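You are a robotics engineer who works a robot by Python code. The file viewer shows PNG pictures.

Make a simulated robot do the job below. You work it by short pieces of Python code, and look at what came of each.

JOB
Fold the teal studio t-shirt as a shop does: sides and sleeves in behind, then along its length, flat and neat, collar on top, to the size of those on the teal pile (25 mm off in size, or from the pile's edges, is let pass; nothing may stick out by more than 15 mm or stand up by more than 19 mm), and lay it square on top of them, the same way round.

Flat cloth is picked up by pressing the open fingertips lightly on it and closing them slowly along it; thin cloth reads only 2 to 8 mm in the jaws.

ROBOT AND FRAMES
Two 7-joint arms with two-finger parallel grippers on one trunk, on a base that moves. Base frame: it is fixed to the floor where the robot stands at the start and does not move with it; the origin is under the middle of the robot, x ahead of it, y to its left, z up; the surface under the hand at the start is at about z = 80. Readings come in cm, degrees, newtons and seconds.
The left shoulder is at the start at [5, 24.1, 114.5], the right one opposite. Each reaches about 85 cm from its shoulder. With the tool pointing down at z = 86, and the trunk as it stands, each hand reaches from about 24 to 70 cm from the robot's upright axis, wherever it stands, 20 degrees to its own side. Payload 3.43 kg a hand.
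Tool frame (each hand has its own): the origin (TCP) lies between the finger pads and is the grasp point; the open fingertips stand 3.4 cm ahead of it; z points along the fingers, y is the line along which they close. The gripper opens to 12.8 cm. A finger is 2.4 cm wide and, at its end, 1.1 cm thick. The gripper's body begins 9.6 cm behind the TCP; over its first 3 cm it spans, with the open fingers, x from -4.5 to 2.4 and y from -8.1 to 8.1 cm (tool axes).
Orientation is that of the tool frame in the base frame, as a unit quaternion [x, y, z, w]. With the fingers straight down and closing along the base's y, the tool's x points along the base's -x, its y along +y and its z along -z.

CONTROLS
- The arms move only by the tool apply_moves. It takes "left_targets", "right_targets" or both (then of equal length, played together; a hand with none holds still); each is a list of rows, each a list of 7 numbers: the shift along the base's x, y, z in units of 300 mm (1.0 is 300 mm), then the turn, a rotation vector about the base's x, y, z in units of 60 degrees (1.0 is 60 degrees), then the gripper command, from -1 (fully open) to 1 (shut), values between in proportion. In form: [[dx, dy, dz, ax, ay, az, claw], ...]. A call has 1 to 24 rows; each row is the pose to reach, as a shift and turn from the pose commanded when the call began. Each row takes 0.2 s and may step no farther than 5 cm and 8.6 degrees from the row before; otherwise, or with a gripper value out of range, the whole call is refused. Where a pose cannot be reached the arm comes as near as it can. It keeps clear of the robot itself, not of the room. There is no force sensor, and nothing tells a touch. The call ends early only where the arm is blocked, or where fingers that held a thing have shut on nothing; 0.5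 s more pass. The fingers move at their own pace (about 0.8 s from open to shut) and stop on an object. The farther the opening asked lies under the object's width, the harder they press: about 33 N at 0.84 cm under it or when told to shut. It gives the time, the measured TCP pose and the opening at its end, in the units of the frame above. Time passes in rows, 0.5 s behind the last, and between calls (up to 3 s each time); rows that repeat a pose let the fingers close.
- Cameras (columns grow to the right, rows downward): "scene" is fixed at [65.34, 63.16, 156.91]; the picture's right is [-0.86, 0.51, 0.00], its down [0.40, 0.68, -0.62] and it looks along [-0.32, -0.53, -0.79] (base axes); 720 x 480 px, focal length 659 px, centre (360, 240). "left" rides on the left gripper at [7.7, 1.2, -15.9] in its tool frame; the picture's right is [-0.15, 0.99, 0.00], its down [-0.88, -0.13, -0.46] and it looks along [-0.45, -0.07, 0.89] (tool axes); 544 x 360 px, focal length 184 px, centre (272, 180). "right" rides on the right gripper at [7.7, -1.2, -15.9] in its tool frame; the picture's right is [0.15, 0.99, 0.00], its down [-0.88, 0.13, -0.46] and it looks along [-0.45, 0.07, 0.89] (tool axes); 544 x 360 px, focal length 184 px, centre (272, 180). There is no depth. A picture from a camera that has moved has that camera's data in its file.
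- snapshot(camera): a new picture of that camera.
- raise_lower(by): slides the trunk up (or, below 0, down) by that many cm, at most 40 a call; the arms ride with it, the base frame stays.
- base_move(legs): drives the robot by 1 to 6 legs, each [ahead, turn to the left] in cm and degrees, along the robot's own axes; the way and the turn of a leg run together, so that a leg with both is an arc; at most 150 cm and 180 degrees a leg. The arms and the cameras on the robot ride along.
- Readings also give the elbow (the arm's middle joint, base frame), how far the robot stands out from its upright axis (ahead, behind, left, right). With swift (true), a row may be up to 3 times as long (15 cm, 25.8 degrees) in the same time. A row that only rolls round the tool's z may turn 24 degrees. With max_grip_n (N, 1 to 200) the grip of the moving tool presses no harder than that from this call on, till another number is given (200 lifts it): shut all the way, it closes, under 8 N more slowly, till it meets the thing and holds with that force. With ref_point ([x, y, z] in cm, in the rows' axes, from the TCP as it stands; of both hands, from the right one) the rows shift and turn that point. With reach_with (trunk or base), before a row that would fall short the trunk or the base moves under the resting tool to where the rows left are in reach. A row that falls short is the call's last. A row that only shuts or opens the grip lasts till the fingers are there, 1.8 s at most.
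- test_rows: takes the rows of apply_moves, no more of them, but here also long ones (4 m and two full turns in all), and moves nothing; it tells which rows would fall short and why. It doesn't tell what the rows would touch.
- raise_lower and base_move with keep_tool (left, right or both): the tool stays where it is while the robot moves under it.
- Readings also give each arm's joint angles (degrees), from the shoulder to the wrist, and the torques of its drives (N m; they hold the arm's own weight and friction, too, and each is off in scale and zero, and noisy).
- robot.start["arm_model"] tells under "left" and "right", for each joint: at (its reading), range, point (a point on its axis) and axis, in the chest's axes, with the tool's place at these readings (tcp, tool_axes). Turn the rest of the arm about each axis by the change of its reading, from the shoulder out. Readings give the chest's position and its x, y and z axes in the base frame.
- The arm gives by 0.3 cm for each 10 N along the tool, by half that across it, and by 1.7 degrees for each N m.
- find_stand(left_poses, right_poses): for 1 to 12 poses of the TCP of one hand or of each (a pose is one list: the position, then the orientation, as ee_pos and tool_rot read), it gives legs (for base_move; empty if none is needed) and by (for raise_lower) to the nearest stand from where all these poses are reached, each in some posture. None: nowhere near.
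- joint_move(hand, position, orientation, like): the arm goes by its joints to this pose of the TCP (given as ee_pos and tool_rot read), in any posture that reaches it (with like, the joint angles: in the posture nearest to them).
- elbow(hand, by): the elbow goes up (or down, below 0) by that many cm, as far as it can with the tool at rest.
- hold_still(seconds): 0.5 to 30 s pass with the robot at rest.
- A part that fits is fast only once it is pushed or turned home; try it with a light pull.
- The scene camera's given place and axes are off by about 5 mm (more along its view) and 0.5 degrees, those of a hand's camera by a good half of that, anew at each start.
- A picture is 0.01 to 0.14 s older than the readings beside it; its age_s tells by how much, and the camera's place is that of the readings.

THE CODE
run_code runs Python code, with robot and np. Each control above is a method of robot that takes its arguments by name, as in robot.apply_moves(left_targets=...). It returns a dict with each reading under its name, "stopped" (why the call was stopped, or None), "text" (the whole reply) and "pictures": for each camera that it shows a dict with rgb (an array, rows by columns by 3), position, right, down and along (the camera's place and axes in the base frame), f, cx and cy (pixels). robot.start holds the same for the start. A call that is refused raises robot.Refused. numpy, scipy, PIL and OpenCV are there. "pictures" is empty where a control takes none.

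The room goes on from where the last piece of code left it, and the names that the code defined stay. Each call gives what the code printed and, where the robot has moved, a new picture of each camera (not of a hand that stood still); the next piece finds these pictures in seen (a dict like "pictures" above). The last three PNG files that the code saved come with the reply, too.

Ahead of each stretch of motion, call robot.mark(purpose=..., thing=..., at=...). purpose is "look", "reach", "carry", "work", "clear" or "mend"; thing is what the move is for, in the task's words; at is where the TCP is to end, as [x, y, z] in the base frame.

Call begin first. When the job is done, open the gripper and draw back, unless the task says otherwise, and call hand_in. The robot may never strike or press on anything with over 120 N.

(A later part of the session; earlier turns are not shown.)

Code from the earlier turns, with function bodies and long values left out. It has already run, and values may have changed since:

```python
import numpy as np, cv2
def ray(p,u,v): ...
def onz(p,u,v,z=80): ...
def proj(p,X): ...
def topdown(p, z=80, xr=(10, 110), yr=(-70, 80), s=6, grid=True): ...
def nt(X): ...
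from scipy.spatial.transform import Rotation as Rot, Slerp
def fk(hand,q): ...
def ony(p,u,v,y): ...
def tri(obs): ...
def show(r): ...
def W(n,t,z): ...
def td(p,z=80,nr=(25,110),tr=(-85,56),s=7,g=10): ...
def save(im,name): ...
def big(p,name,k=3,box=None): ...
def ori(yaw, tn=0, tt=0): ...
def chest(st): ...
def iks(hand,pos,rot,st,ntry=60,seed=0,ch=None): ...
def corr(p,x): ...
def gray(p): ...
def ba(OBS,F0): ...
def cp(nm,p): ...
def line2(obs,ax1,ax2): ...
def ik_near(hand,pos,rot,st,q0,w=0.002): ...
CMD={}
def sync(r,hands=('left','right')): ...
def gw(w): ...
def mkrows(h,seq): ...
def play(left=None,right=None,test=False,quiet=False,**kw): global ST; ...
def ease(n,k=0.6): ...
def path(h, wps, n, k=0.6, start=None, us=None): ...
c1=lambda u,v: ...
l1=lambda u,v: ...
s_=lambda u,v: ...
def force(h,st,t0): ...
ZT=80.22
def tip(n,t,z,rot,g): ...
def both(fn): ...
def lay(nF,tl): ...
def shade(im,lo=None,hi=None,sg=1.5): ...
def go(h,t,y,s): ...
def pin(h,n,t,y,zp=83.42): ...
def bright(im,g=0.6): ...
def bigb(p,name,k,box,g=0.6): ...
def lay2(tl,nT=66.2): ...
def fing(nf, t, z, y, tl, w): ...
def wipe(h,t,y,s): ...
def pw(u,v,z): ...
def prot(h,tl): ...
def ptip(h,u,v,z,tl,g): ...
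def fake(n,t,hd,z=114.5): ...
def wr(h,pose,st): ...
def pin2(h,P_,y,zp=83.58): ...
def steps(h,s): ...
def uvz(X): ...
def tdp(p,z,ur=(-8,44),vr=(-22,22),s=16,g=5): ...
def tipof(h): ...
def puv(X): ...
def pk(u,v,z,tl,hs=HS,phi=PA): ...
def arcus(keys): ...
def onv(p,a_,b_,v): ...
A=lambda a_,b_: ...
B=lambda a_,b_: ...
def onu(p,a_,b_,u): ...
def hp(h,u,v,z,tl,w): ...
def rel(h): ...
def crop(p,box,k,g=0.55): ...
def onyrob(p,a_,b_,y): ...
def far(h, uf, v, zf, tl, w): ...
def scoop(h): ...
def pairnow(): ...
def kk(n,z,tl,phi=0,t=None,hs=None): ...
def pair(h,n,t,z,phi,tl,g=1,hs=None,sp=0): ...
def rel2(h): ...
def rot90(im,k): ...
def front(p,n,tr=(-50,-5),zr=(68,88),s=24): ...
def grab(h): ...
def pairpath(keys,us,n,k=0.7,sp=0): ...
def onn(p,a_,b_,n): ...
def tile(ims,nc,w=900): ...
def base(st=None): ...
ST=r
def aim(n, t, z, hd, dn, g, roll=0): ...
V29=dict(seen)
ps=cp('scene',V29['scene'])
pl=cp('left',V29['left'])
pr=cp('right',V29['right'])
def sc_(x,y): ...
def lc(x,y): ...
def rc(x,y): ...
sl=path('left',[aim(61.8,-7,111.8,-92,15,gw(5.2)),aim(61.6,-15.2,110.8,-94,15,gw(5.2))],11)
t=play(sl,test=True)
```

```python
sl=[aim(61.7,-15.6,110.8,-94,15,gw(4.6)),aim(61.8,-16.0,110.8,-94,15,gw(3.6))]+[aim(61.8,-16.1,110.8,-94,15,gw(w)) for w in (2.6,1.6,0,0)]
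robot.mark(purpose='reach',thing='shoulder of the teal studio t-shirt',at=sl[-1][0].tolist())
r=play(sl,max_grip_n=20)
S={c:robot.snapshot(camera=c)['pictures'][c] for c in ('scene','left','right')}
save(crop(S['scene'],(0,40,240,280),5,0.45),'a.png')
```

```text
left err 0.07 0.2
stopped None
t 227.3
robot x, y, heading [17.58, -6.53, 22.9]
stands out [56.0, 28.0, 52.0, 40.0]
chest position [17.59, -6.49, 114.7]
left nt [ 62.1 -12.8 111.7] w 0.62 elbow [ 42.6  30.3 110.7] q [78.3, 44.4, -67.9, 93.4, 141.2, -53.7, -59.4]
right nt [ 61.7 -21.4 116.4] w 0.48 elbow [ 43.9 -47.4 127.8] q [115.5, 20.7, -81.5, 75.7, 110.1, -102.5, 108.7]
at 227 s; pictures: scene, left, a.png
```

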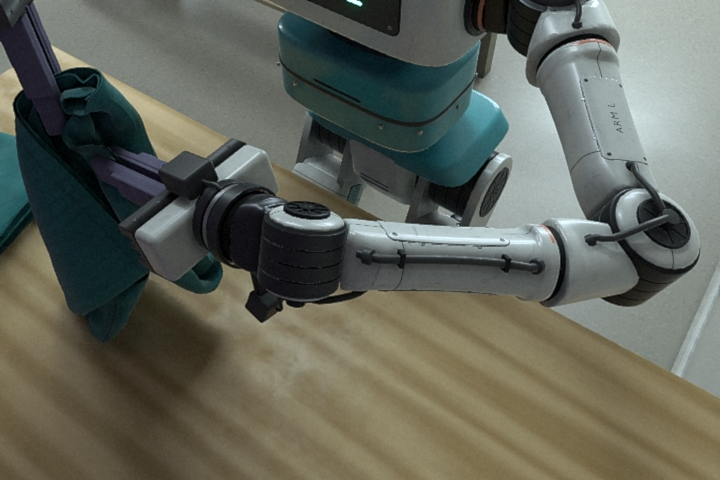

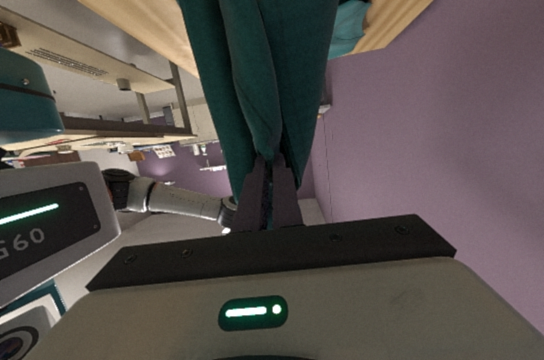

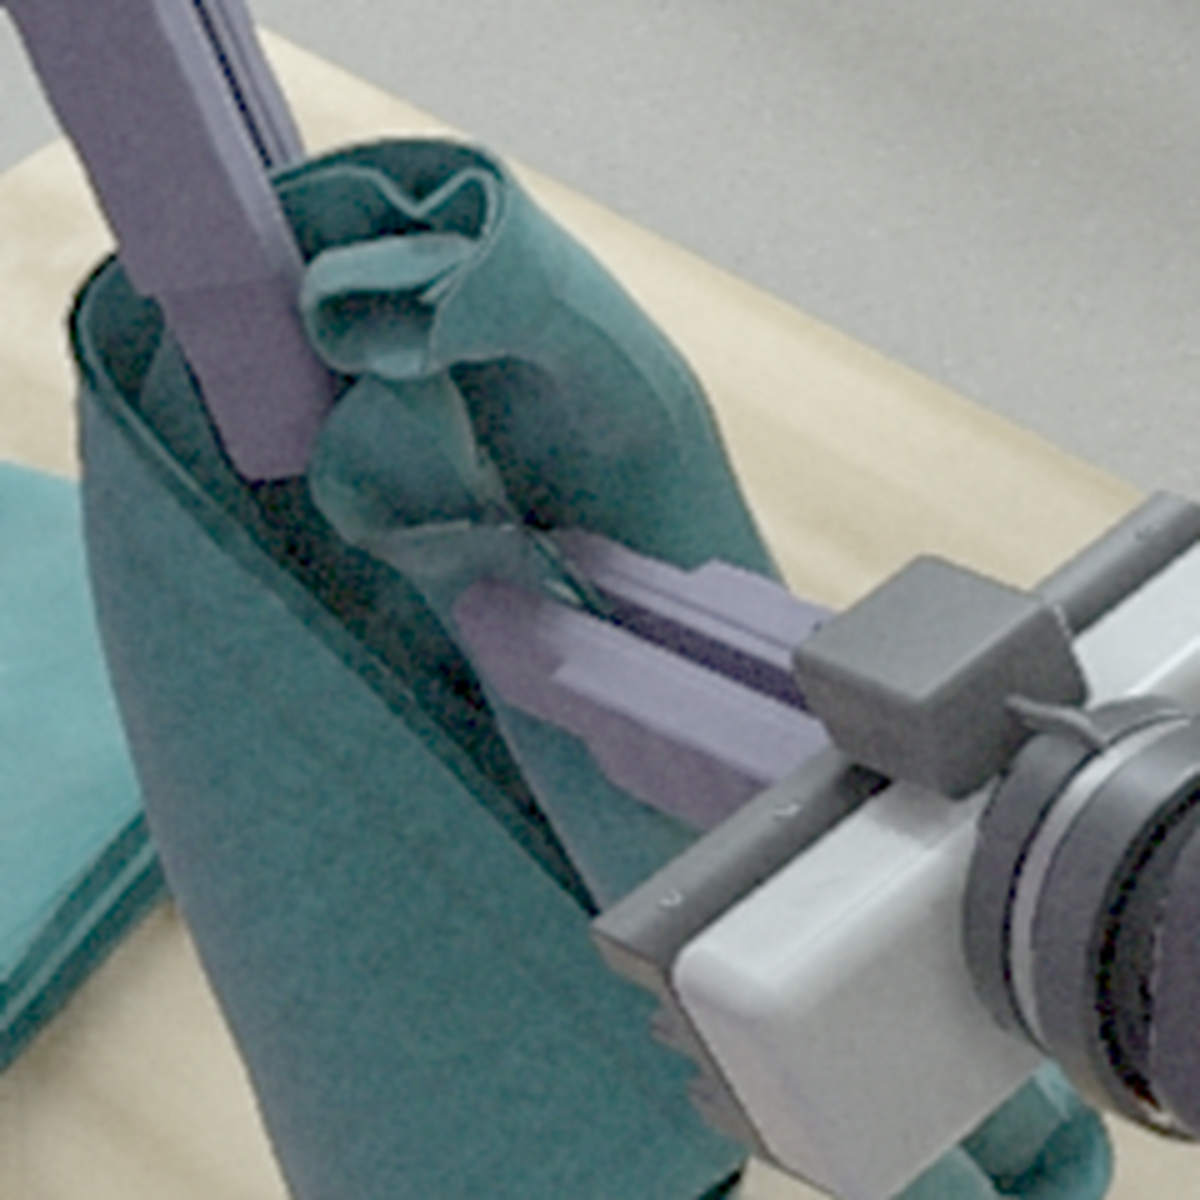

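```python
t0L=np.array(ST['left_joint torques']); t0R=np.array(ST['right_joint torques'])
pR,rR=CMD['right']
sr=[(pR,rR,1)]*2+path('right',[(pR+W(-1,-6,8.5),rR,1)],12,k=0.3)
t=play(right=sr,test=True)
if 'every row' in t:
    robot.mark(purpose='mend',thing='hem of the teal studio t-shirt',at=sr[-1][0].tolist())
    r=play(right=sr,max_grip_n=4)
    print(force('left',r,t0L))
```

```text
every row is in reach
right err 0.07 0.2
stopped None
t 230.9
robot x, y, heading [17.58, -6.53, 22.9]
stands out [56.0, 28.0, 52.0, 41.0]
chest position [17.59, -6.49, 114.63]
left nt [ 62.  -12.8 111.7] w 0.6 elbow [ 42.7  30.4 110.6] q [78.4, 44.5, -67.9, 93.6, 141.2, -53.7, -59.2]
right nt [ 60.7 -27.5 124.9] w 0.32 elbow [ 39.6 -48.7 133.3] q [129.8, 23.5, -90.8, 65.3, 121.0, -108.5, 97.7]
[-0.6  1.8  0.4]
at 231 s; pictures: scene, right
```

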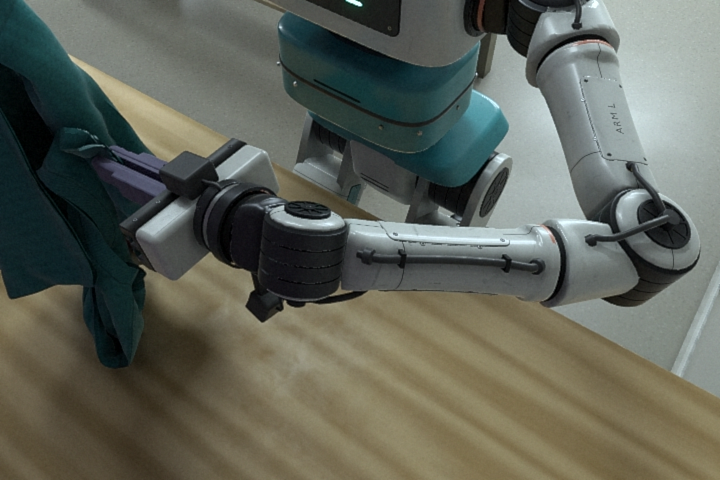

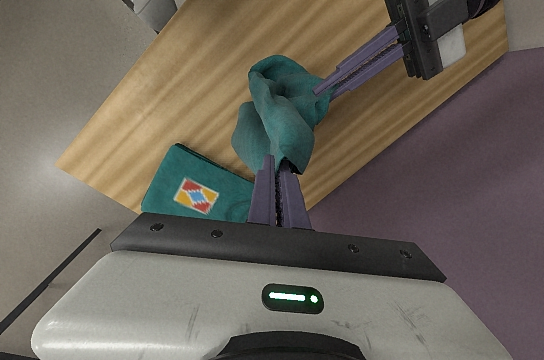

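```python
def rollz(rot,a): return rot*Rot.from_euler('z',a,degrees=True)
rl=rollz(aim(0,0,0,-50,30,1)[1],-100)
sl=path('left',[tip(57,8,121,rollz(aim(0,0,0,-75,22,1)[1],-50),1),tip(53,28,131,rl,1)],22)
sr=path('right',[tip(53,-28,131,ori(-40,45,15),1)],22)
print(steps('left',sl),steps('right',sr))
t=play(sl,sr,test=True)
```

```text
(np.float64(3.09), np.float64(7.6)) (np.float64(0.8), np.float64(2.7))
every row is in reach
at 232 s; pictures: scene
```

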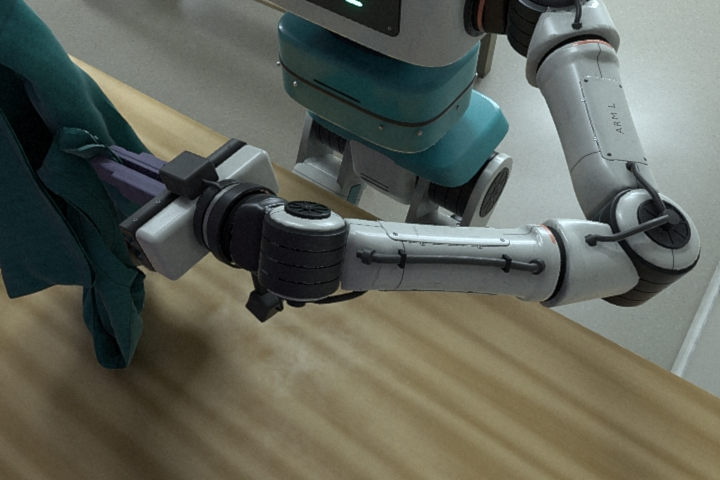

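```python
rl=rollz(aim(0,0,0,-32,30,1)[1],-100)
sl=path('left',[tip(57,8,121,rollz(aim(0,0,0,-66,22,1)[1],-50),1),tip(53,28,131,rl,1)],23)
sr=path('right',[tip(53,-28,131,ori(-40,45,15),1)],23)
print(steps('left',sl),steps('right',sr))
t=play(sl,sr,test=True)
if 'every row' in t:
    robot.mark(purpose='mend',thing='teal studio t-shirt',at=sl[-1][0].tolist())
    r=play(sl,sr,max_grip_n=20)
```

```text
(np.float64(2.95), np.float64(7.9)) (np.float64(0.77), np.float64(2.5))
every row is in reach
left err 0.05 0.5
right err 0.09 0.5
stopped None
t 236.8
robot x, y, heading [17.58, -6.53, 22.9]
stands out [41.0, 28.0, 61.0, 52.0]
chest position [17.59, -6.48, 114.55]
left nt [ 50.5  29.5 132.7] w 0.58 elbow [ 21.6  41.6 116.7] q [108.9, 88.1, -41.4, 94.4, 115.3, -97.7, 94.0]
right nt [ 50.7 -28.9 133.4] w 0.28 elbow [ 29.6 -59.5 132.9] q [144.2, 47.7, -77.7, 107.9, 110.2, -91.9, 102.9]
at 237 s; pictures: scene, right, left
```

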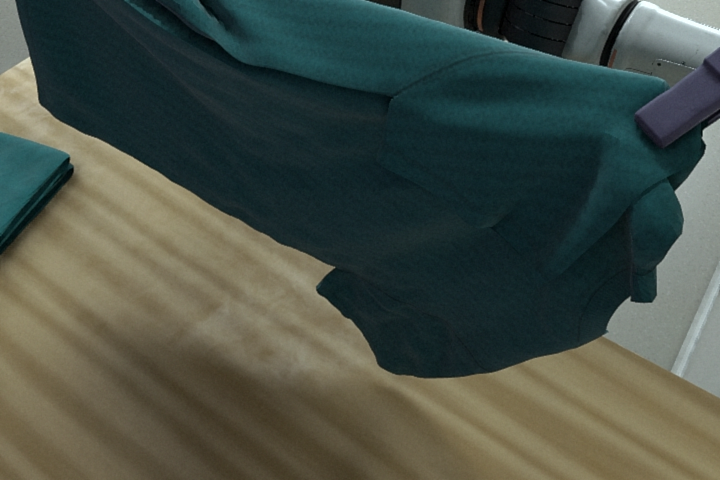

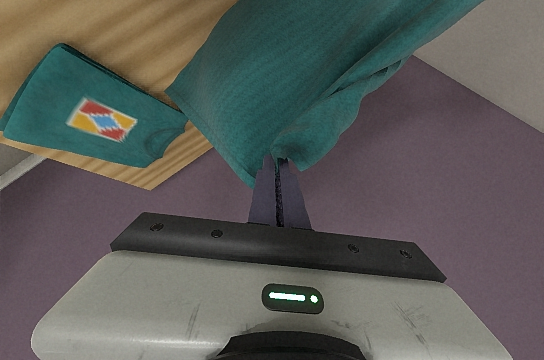

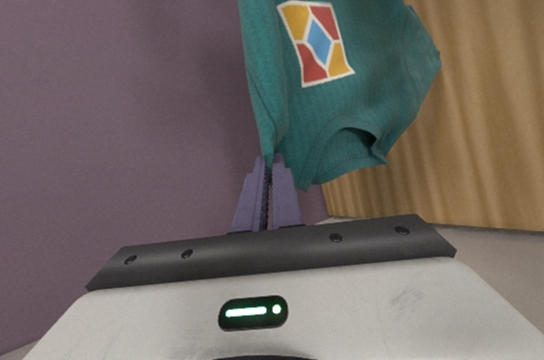

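```python
V30=dict(seen)
ps=cp('scene',V30['scene']); pl=cp('left',V30['left']); pr=cp('right',V30['right'])
save(crop(seen['scene'],(240,0,720,400),3,0.45),'a.png')
save(crop(seen['left'],(220,0,470,220),5,0.6),'b.png')
for nm,obs in {'hem corner':[(ps,39,104),(pr,166,92)],'collar tip low':[(ps,608,333),(pl,386,162)],'collar tip up':[(ps,636,302),(pl,305,190)],'sleeve a':[(ps,385,370),(pl,438,55)],'sleeve b':[(ps,317,288),(pl,408,6)]}.items():
    X,e=tri(obs); print(nm,nt(X),e)
```

```text
hem corner [ 56.5 -36.2 104.1] [array([0.6, 0.2]), array([0. , 0.4])]
collar tip low [ 52.8  31.5 111. ] [array([-3. , -1.5]), array([0.4, 1.5])]
collar tip up [ 58.6  32.2 123.3] [array([4.3, 1.7]), array([-0.3, -1.6])]
sleeve a [52.6 11.3 81.9] [array([-2.9, -2.7]), array([0.5, 2.2])]
sleeve b [52.3  1.4 91.2] [array([-0.3, -0.3]), array([0.1, 0.3])]
at 237 s; pictures: a.png, b.png
```

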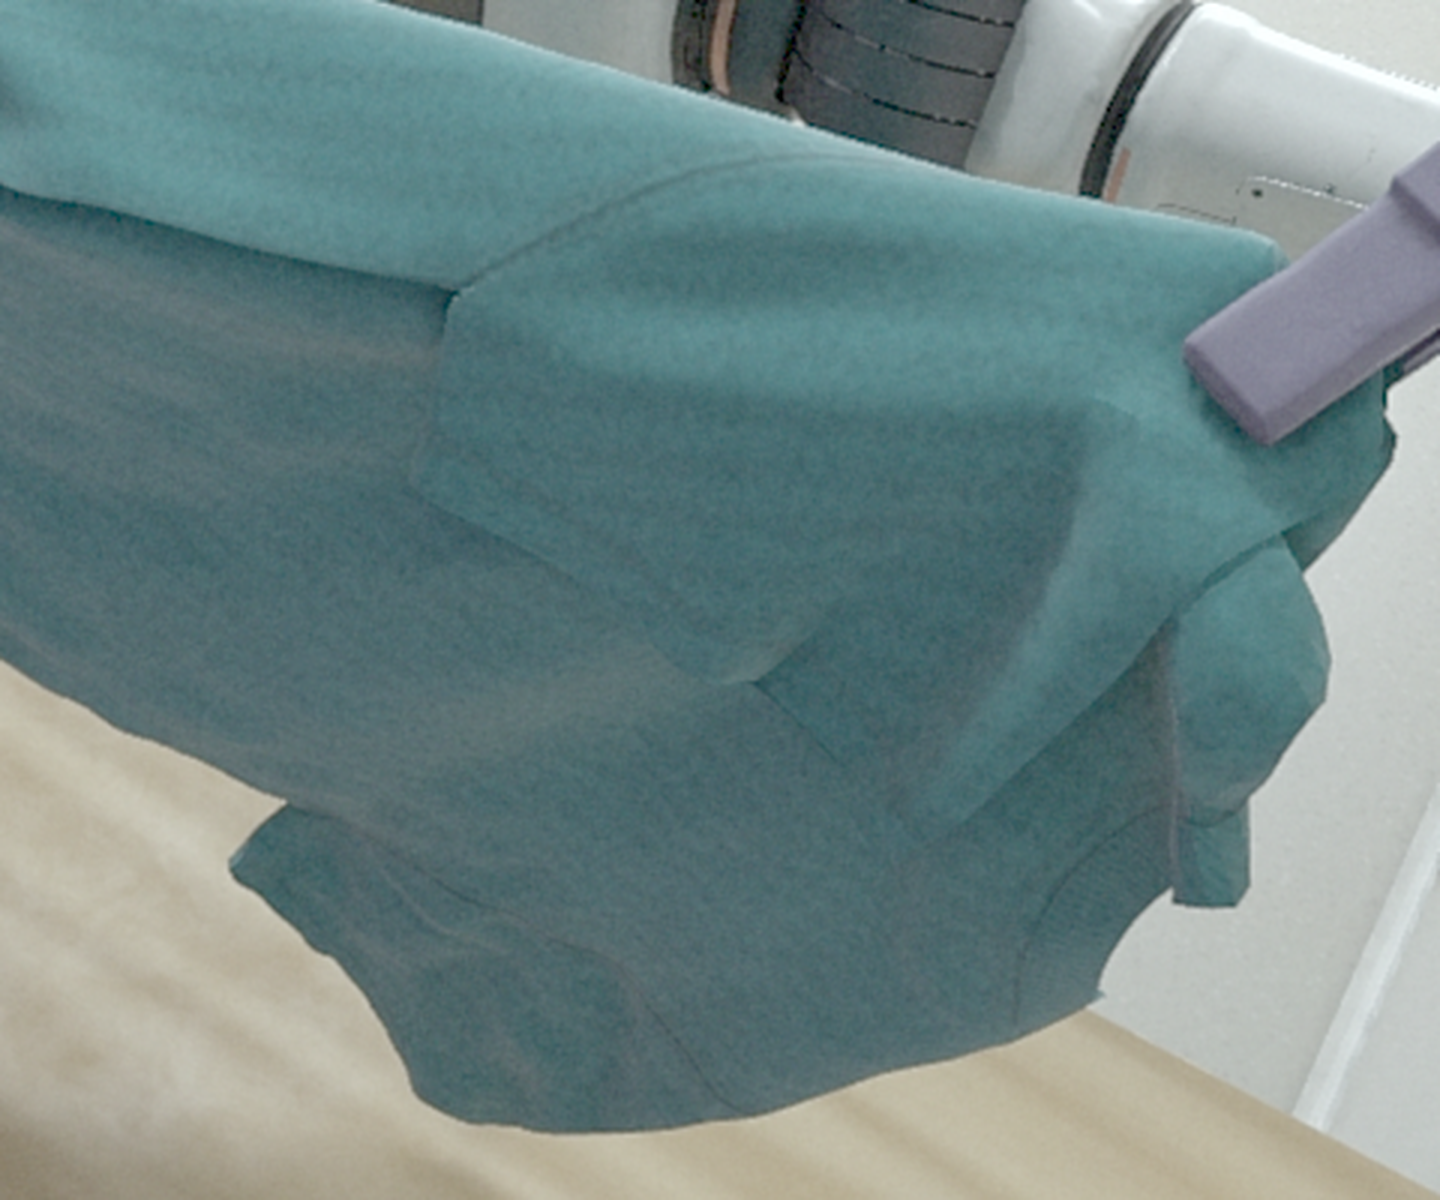

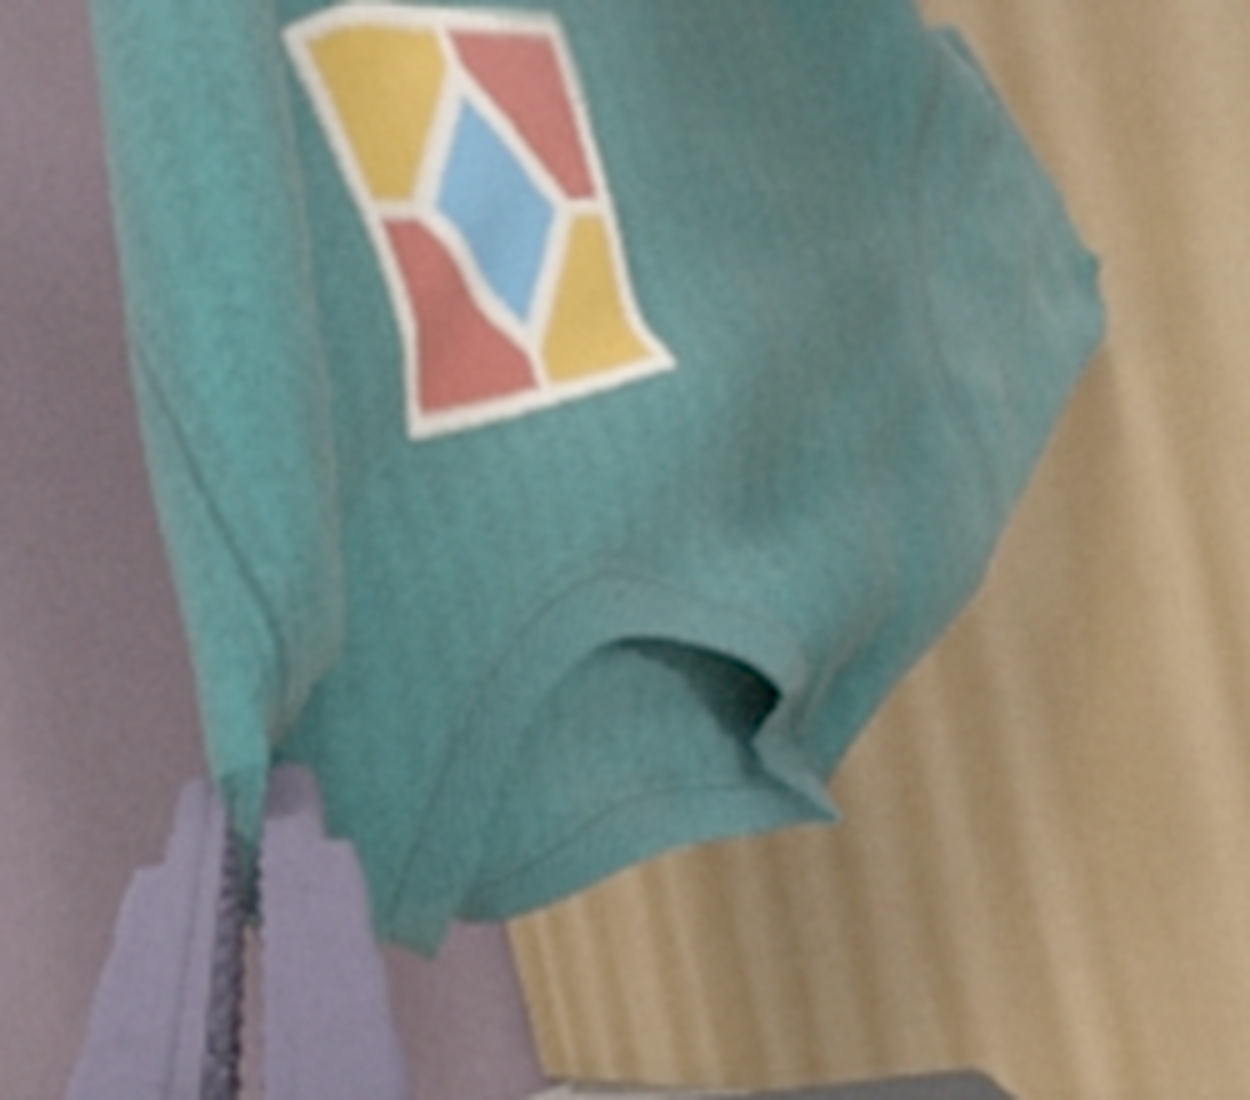

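```python
def LA(n,t,z,hd,dn,ro=-100,g=1): return tip(n,t,z,rollz(aim(0,0,0,hd,dn,1)[1],ro),g)
s1l=path('left',[LA(41,27,135,-35,10)],9)
s1r=path('right',[tip(41,-28.5,123,ori(-40,45,25),1)],9)
s2l=path('left',[LA(62,27,113,-28,25),LA(83,27.5,89,-20,35)],20,start=s1l[-1],k=0.7)
s2r=path('right',[tip(62,-28.5,101,ori(-40,42,15),1),tip(79,-29,83.5,ori(-40,35,10),1)],20,start=s1r[-1],k=0.7)
print(steps('left',s1l+s2l),steps('right',s1r+s2r))
print([round(np.linalg.norm((a[0]+3.4*a[1].as_matrix()[:,2])-(b[0]+3.4*b[1].as_matrix()[:,2])),1) for a,b in zip(s1l+s2l,s1r+s2r)])
play((s1l+s2l)[::2]+[s2l[-1]],(s1r+s2r)[::2]+[s2r[-1]],test=True)
```

```text
(np.float64(4.28), np.float64(3.0)) (np.float64(3.81), np.float64(1.5))
[np.float64(56.0), np.float64(55.9), np.float64(55.9), np.float64(56.0), np.float64(56.1), np.float64(56.3), np.float64(56.5), np.float64(56.7), np.float64(56.8), np.float64(56.7), np.float64(56.7), np.float64(56.6), np.float64(56.5), np.float64(56.5), np.float64(56.4), np.float64(56.3), np.float64(56.3), np.float64(56.3), np.float64(56.3), np.float64(56.3), np.float64(56.4), np.float64(56.4), np.float64(56.5), np.float64(56.6), np.float64(56.6), np.float64(56.7), np.float64(56.8), np.float64(56.9), np.float64(56.9)]
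every row is in reach
at 238 s; pictures: scene
```

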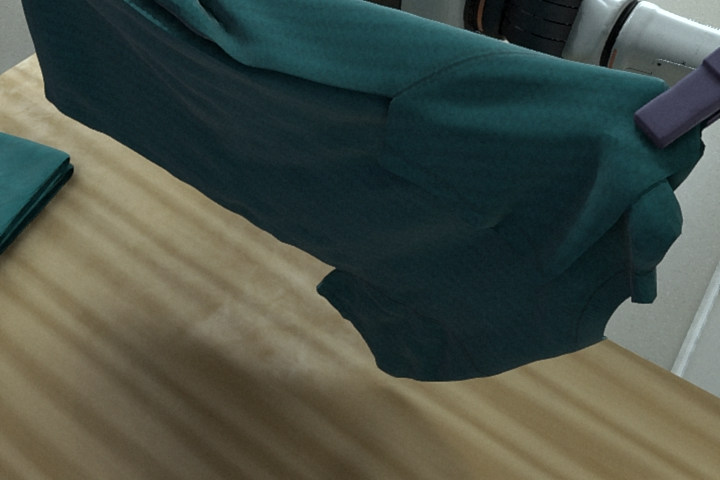

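```python
robot.mark(purpose='mend',thing='teal studio t-shirt',at=s2l[-1][0].tolist())
r=play(s1l,s1r,quiet=True)
if not r['stopped']: r=play(s2l,s2r)
```

```text
left err 0.1 0.2
right err 0.06 0.5
stopped None
t 244.8
robot x, y, heading [17.58, -6.53, 22.9]
stands out [70.0, 28.0, 58.0, 47.0]
chest position [17.58, -6.5, 114.6]
left nt [80.4 28.4 90.9] w 0.56 elbow [ 33.4  38.1 112.6] q [82.8, 67.4, -99.0, 75.9, 113.6, -20.9, 73.3]
right nt [ 77.  -29.6  86.3] w 0.28 elbow [ 43.6 -54.4 114.1] q [90.3, 34.7, -107.5, 86.3, 64.3, -43.8, 101.3]
at 245 s; pictures: scene, right, left
```

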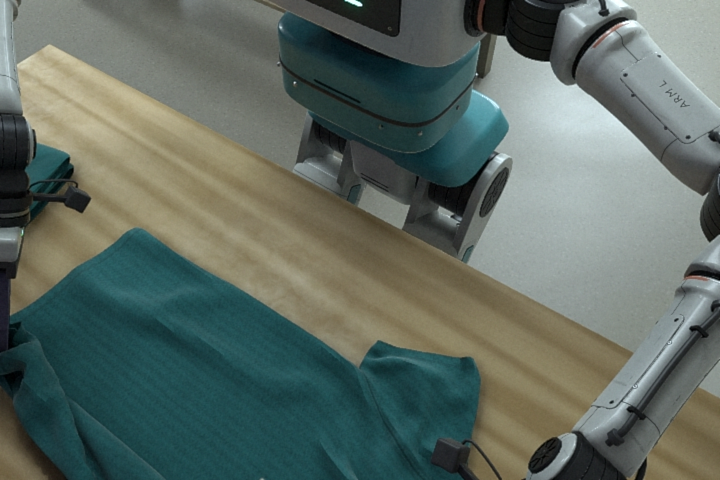

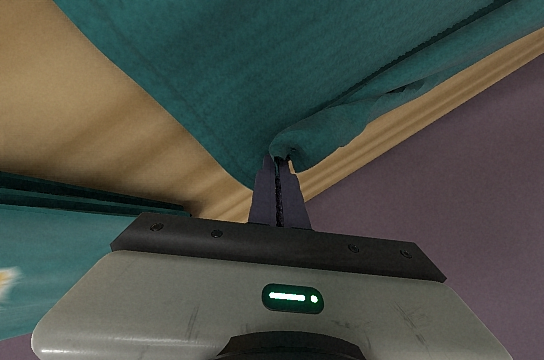

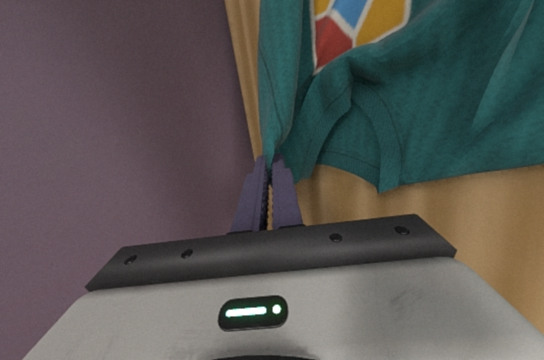

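```python
V31=dict(seen)
ps=cp('scene',V31['scene']); pl=cp('left',V31['left']); pr=cp('right',V31['right'])
save(bright(td(ps,ZT,(30,95),(-45,45),14,5),0.7),'a.png')
save(bright(td(pl,ZT,(30,105),(-10,50),14,5),0.7),'b.png')
```

```text
at 245 s; pictures: a.png, b.png
```

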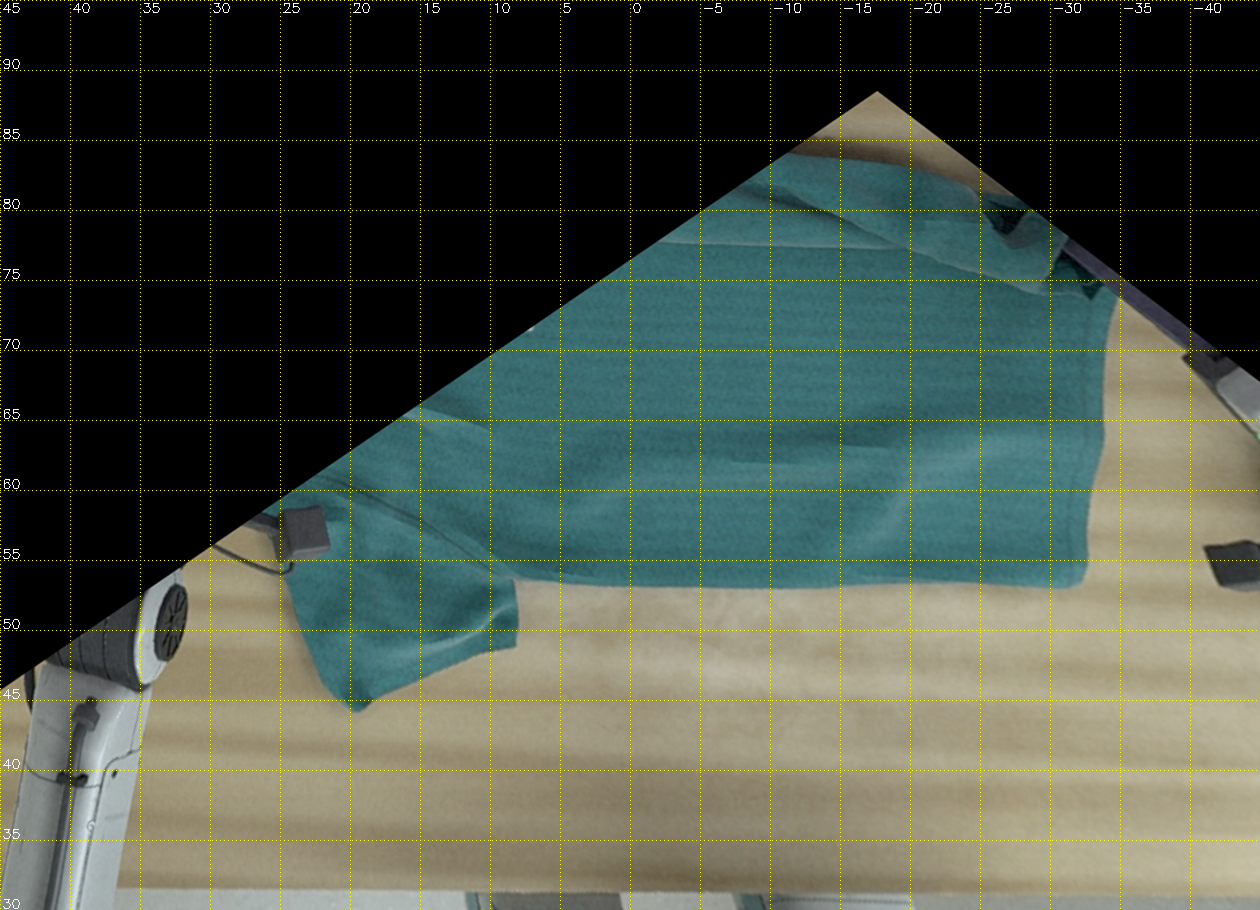

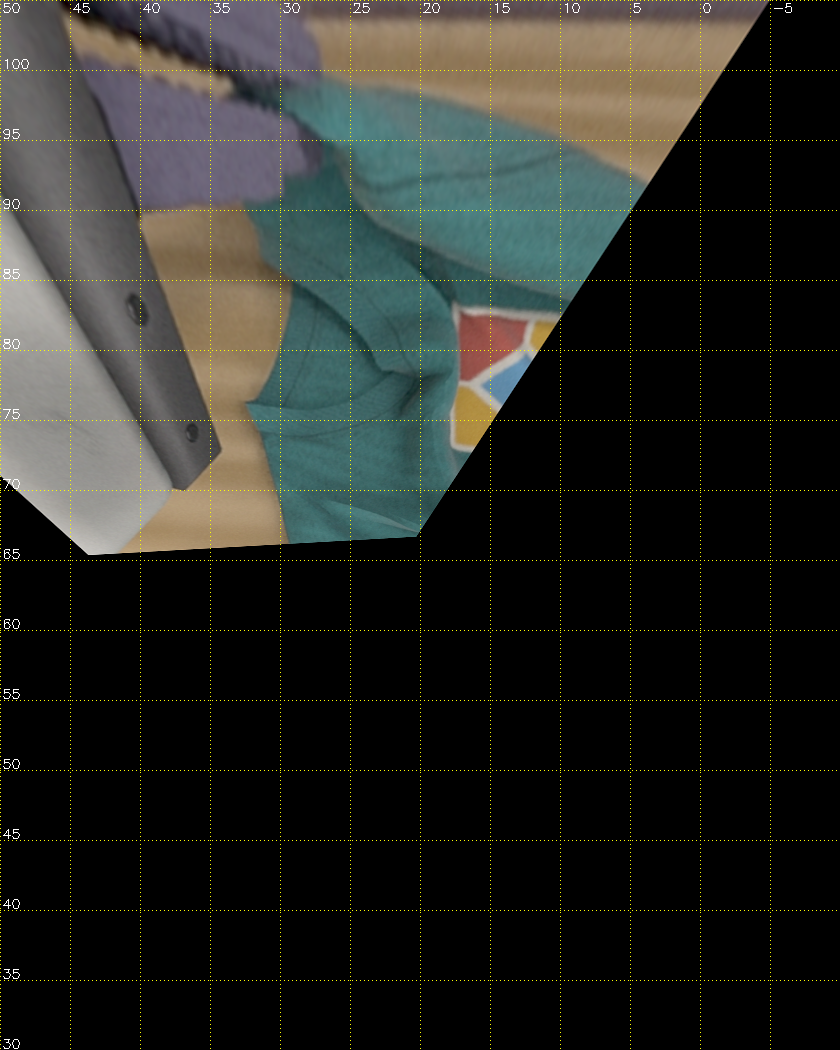

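```python
a1=LA(85,29.5,85.3,-20,35); a2=LA(85.3,29.7,85.0,-20,35,g=gw(3.5)); a3=LA(85.3,29.7,85.0,-20,35,g=gw(4))
zl=a3[1].as_matrix()[:,2]
sl=path('left',[a1],3)+[a2,a3,a3]
pR,rR=CMD['right']; zr=rR.as_matrix()[:,2]
sr=[(pR,rR,1)]*3+[(pR,rR,gw(3)),(pR,rR,gw(4)),(pR-1.0*zr,rR,gw(4))]
sl+=path('left',[(a3[0]-6*zl+W(0,0,1),a3[1],gw(4.5)),(W(67,29,99),ori(90),gw(6))],18,start=sl[-1])
sr+=path('right',[(pR-7*zr,rR*Rot.from_euler('z',-12,degrees=True),gw(4.5)),(W(65.5,-30.6,96),ori(75),gw(6))],18,start=sr[-1],k=0.25,us=[0,0.15,1])
print(steps('left',sl),steps('right',sr))
t=play(sl,sr,test=True)
if 'every row' in t and max(steps('left',sl)[1],steps('right',sr)[1])<8.6:
    robot.mark(purpose='clear',thing='teal studio t-shirt',at=sl[-1][0].tolist())
    r=play(sl,sr)
```

```text
(np.float64(2.02), np.float64(5.1)) (np.float64(2.16), np.float64(7.8))
every row is in reach
left err 0.05 0.3
right err 0.06 0.4
stopped None
t 251.1
robot x, y, heading [17.58, -6.53, 22.9]
stands out [60.0, 28.0, 55.0, 45.0]
chest position [17.57, -6.49, 114.57]
left nt [67. 29. 99.] w 5.88 elbow [ 37.7  35.  119.5] q [106.7, 56.7, -101.5, 70.8, 97.8, -95.4, 105.5]
right nt [ 65.4 -30.6  96. ] w 6.1 elbow [ 44.1 -51.8 121.7] q [105.8, 29.3, -105.0, 81.8, 104.9, -84.9, -26.6]
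at 251 s; pictures: scene, right, left
```

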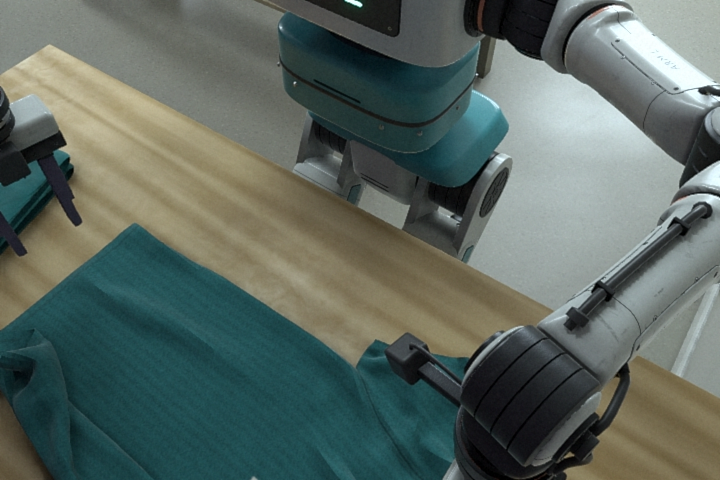

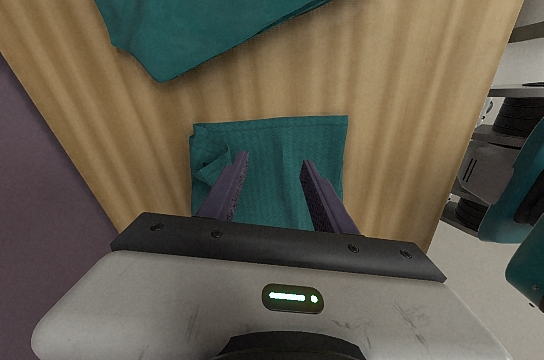

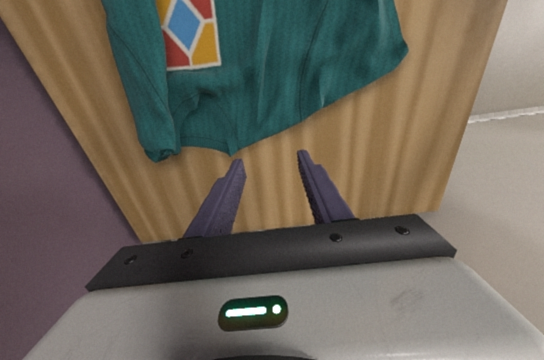

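```python
V32=dict(seen)
ps=cp('scene',V32['scene']); pl=cp('left',V32['left']); pr=cp('right',V32['right'])
save(bright(td(ps,ZT,(40,90),(-40,25),18,5),0.6),'a.png')
save(bright(td(pl,ZT,(40,95),(5,40),22,5),0.6),'b.png')
save(bright(td(pr,ZT,(48,90),(-38,-5),24,5),0.6),'c.png')
```

```text
at 251 s; pictures: a.png, b.png, c.png
```

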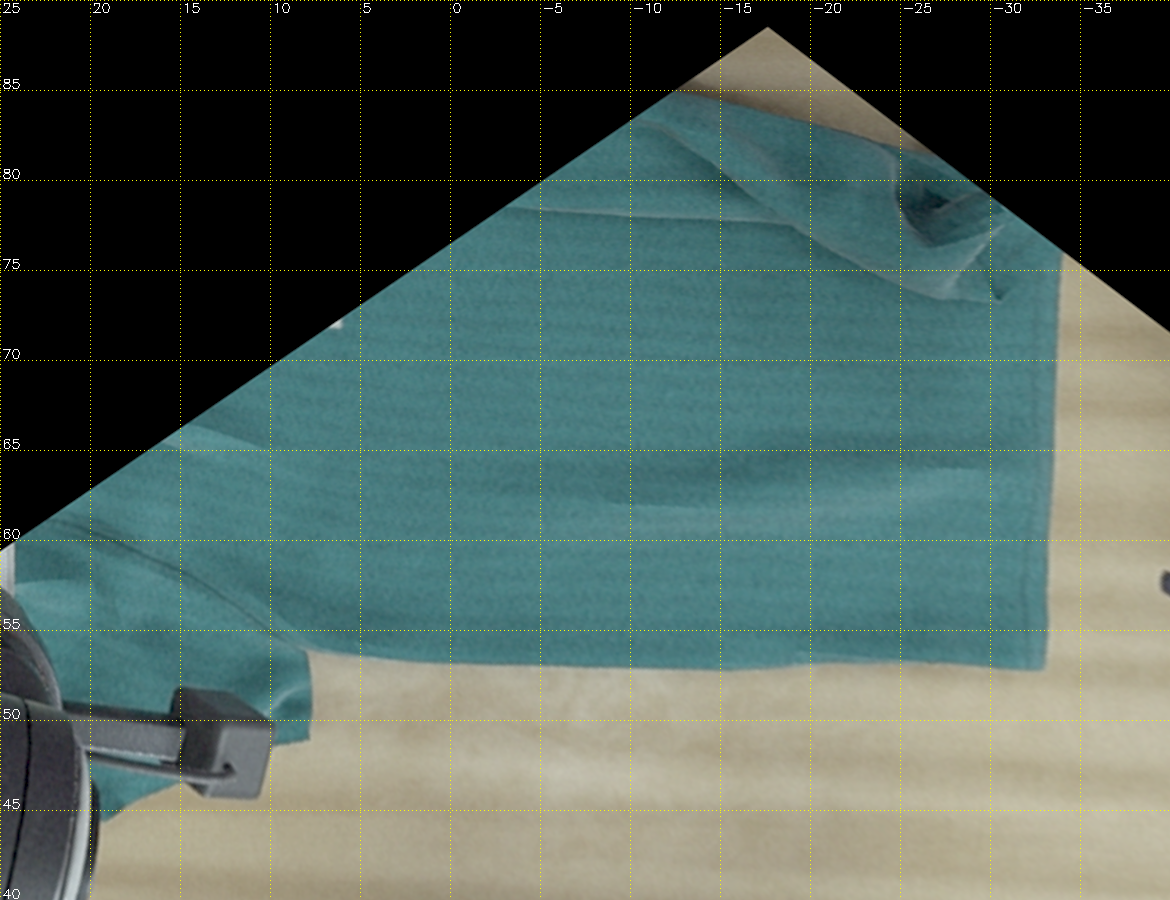

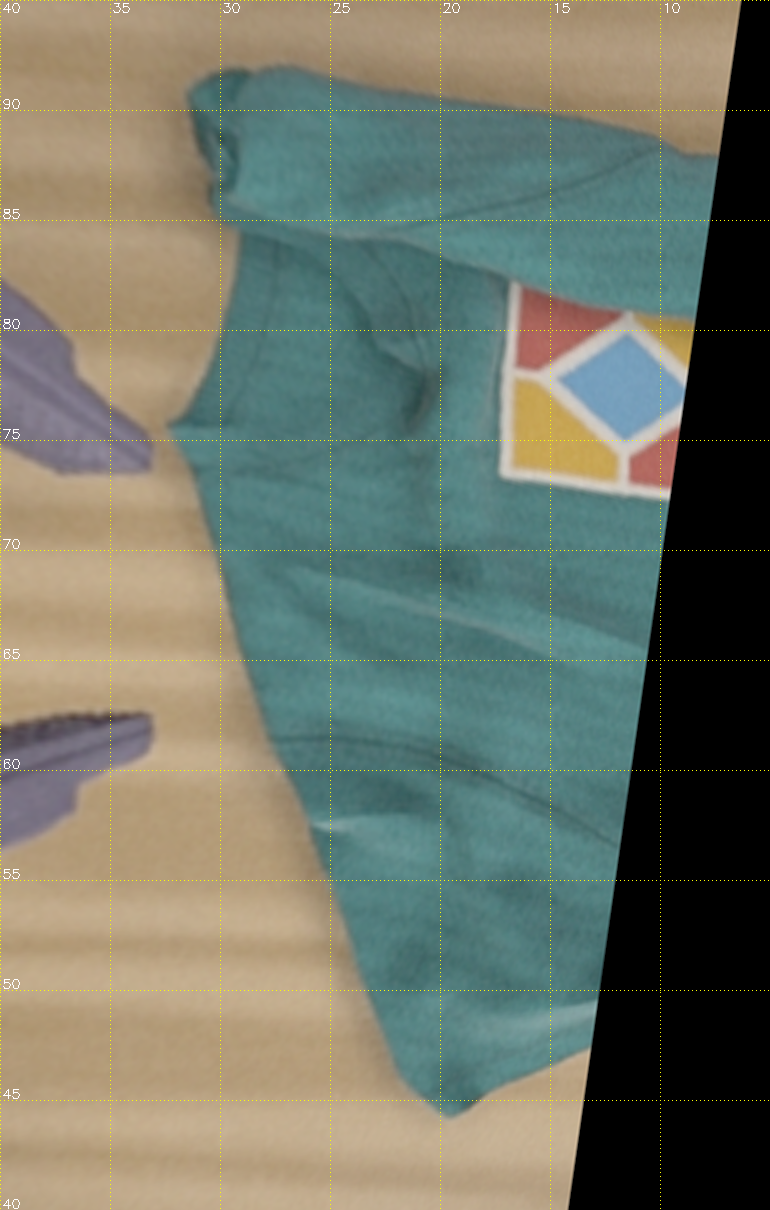

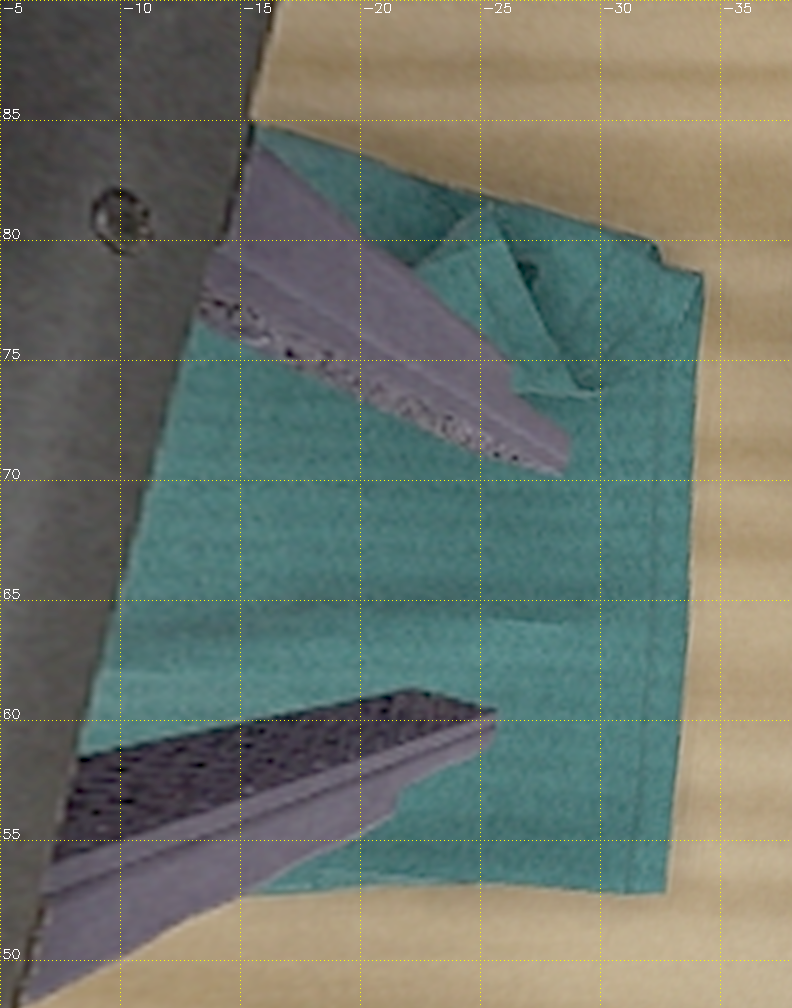

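```python
sl=pin('left',69.7,27.5,83); sr=pin('right',64.6,-31.4,87.5)
print(steps('left',sl),steps('right',sr))
t=play(sl,sr,test=True)
if 'every row' in t:
    robot.mark(purpose='reach',thing='side of the teal studio t-shirt',at=sl[-1][0].tolist())
    r=play(sl,sr,max_grip_n=200)
```

```text
(np.float64(3.41), np.float64(1.5)) (np.float64(2.71), np.float64(2.7))
every row is in reach
left err 0.28 0.3
right err 0.3 0.3
stopped None
t 261.4
robot x, y, heading [17.58, -6.53, 22.9]
stands out [62.0, 28.0, 53.0, 45.0]
chest position [17.51, -6.53, 114.68]
left nt [69.7 27.4 83.7] w 0.44 elbow [ 41.   32.6 114.3] q [90.4, 50.2, -106.1, 63.7, 97.1, -75.8, 97.5]
right nt [ 64.6 -31.3  83.7] w 0.48 elbow [ 44.8 -52.2 116.1] q [94.3, 29.9, -110.2, 83.9, 95.6, -72.5, -36.9]
at 261 s; pictures: scene, right, left
```

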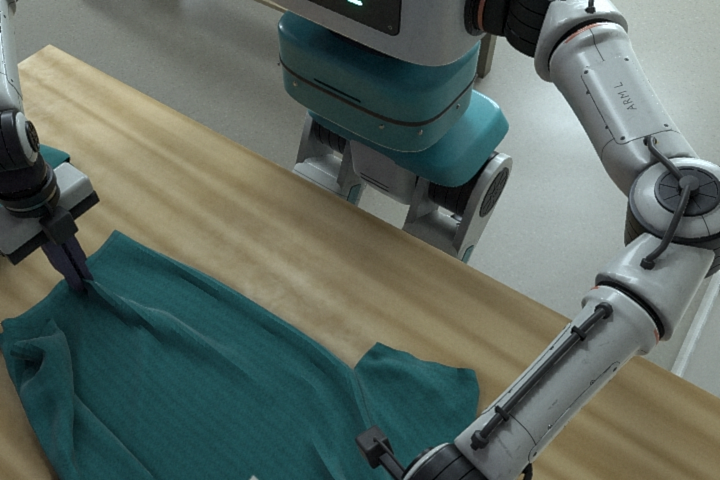

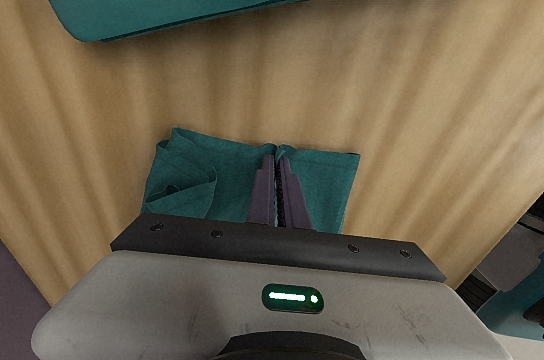

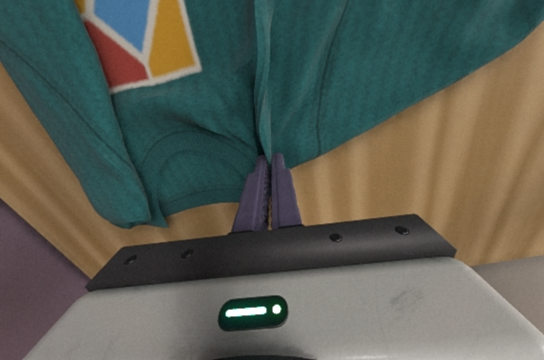

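```python
t0L=np.array(ST['left_joint torques']); t0R=np.array(ST['right_joint torques'])
TL2,TR2=30.2,-31.0
sl=path('left',[tip(69.5,29.0,91,ori(87,3),1),tip(76,TL2,115,ori(90,28),1),tip(92,TL2,133.5,ori(90,62),1)],22)
sr=path('right',[tip(67,-31.2,91,ori(89,3),1),tip(76,TR2,115,ori(90,28),1),tip(92,TR2,133.5,ori(90,62),1)],22)
print(steps('left',sl),steps('right',sr))
t=play(sl,sr,test=True)
if 'every row' in t:
    robot.mark(purpose='work',thing='side of the teal studio t-shirt',at=sl[-1][0].tolist())
    r=play(sl,sr)
```

```text
(np.float64(3.56), np.float64(5.1)) (np.float64(3.57), np.float64(5.2))
left hand would fall short: row 22 (row 22: the arm is stretched; short by 1.1 cm and 1.0 degrees; the last pose is in reach with the trunk moved by 5.0 cm; with reach_with the robot looks for a place from which the rows are in reach)
at 261 s; pictures: scene
```

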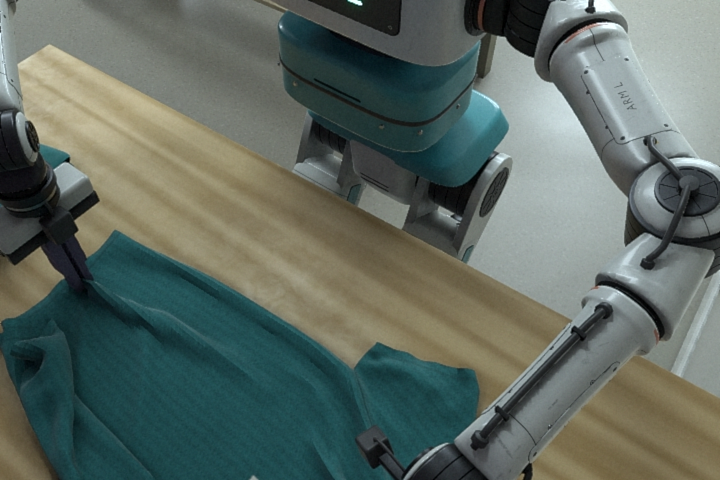

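```python
sl=path('left',[tip(69.5,29.0,91,ori(87,3),1),tip(76,TL2,115,ori(90,32),1),tip(92,TL2,133.5,ori(90,72),1)],22)
sr=path('right',[tip(67,-31.2,91,ori(89,3),1),tip(76,TR2,115,ori(90,32),1),tip(92,TR2,133.5,ori(90,72),1)],22)
print(steps('left',sl),steps('right',sr))
t=play(sl,sr,test=True)
if 'every row' in t:
    robot.mark(purpose='work',thing='side of the teal studio t-shirt',at=sl[-1][0].tolist())
    r=play(sl,sr)
```

```text
(np.float64(3.54), np.float64(6.0)) (np.float64(3.55), np.float64(6.1))
every row is in reach
left err 0.03 0.2
right err 0.07 0.1
stopped None
t 266.3
robot x, y, heading [17.58, -6.53, 22.9]
stands out [80.0, 28.0, 50.0, 38.0]
chest position [17.6, -6.5, 114.48]
left nt [ 88.8  30.2 134.6] w 0.42 elbow [ 40.6  29.6 126.3] q [119.3, 42.8, -87.3, 44.1, 84.6, -49.1, 93.8]
right nt [ 88.8 -31.1 134.5] w 0.44 elbow [ 42.7 -45.9 130.6] q [122.9, 17.9, -97.9, 53.5, 69.0, -52.0, -45.7]
at 266 s; pictures: scene, right, left
```

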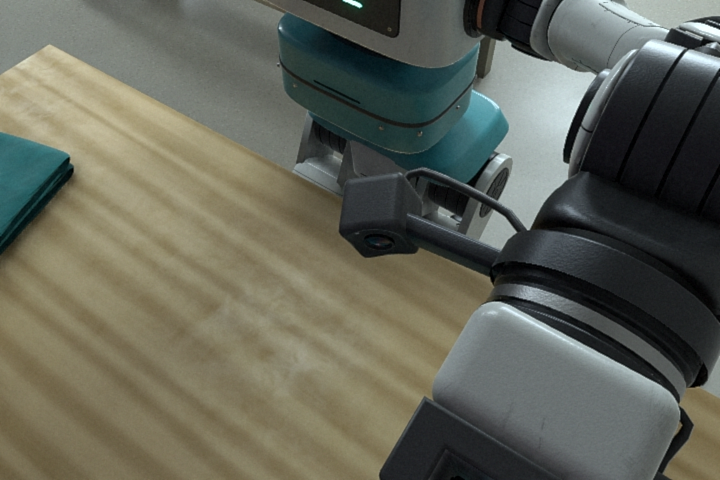

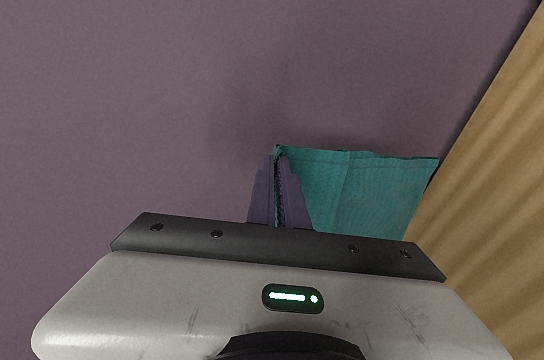

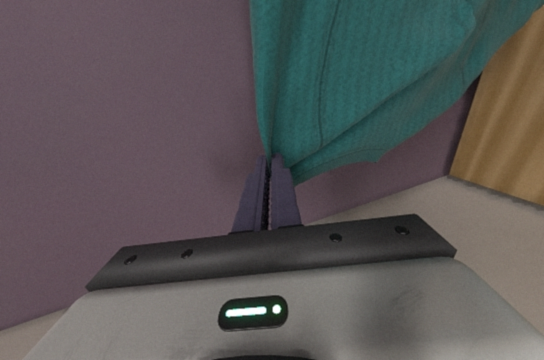

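```python
V33=dict(seen)
ps=cp('scene',V33['scene']); pl=cp('left',V33['left']); pr=cp('right',V33['right'])
save(np.hstack([front(pl,92,(0,45),(78,140),14),front(pr,92,(-45,0),(78,140),14)]),'a.png')
save(crop(pr,(240,120,480,270),5),'b.png')
```

```text
at 266 s; pictures: a.png, b.png
```

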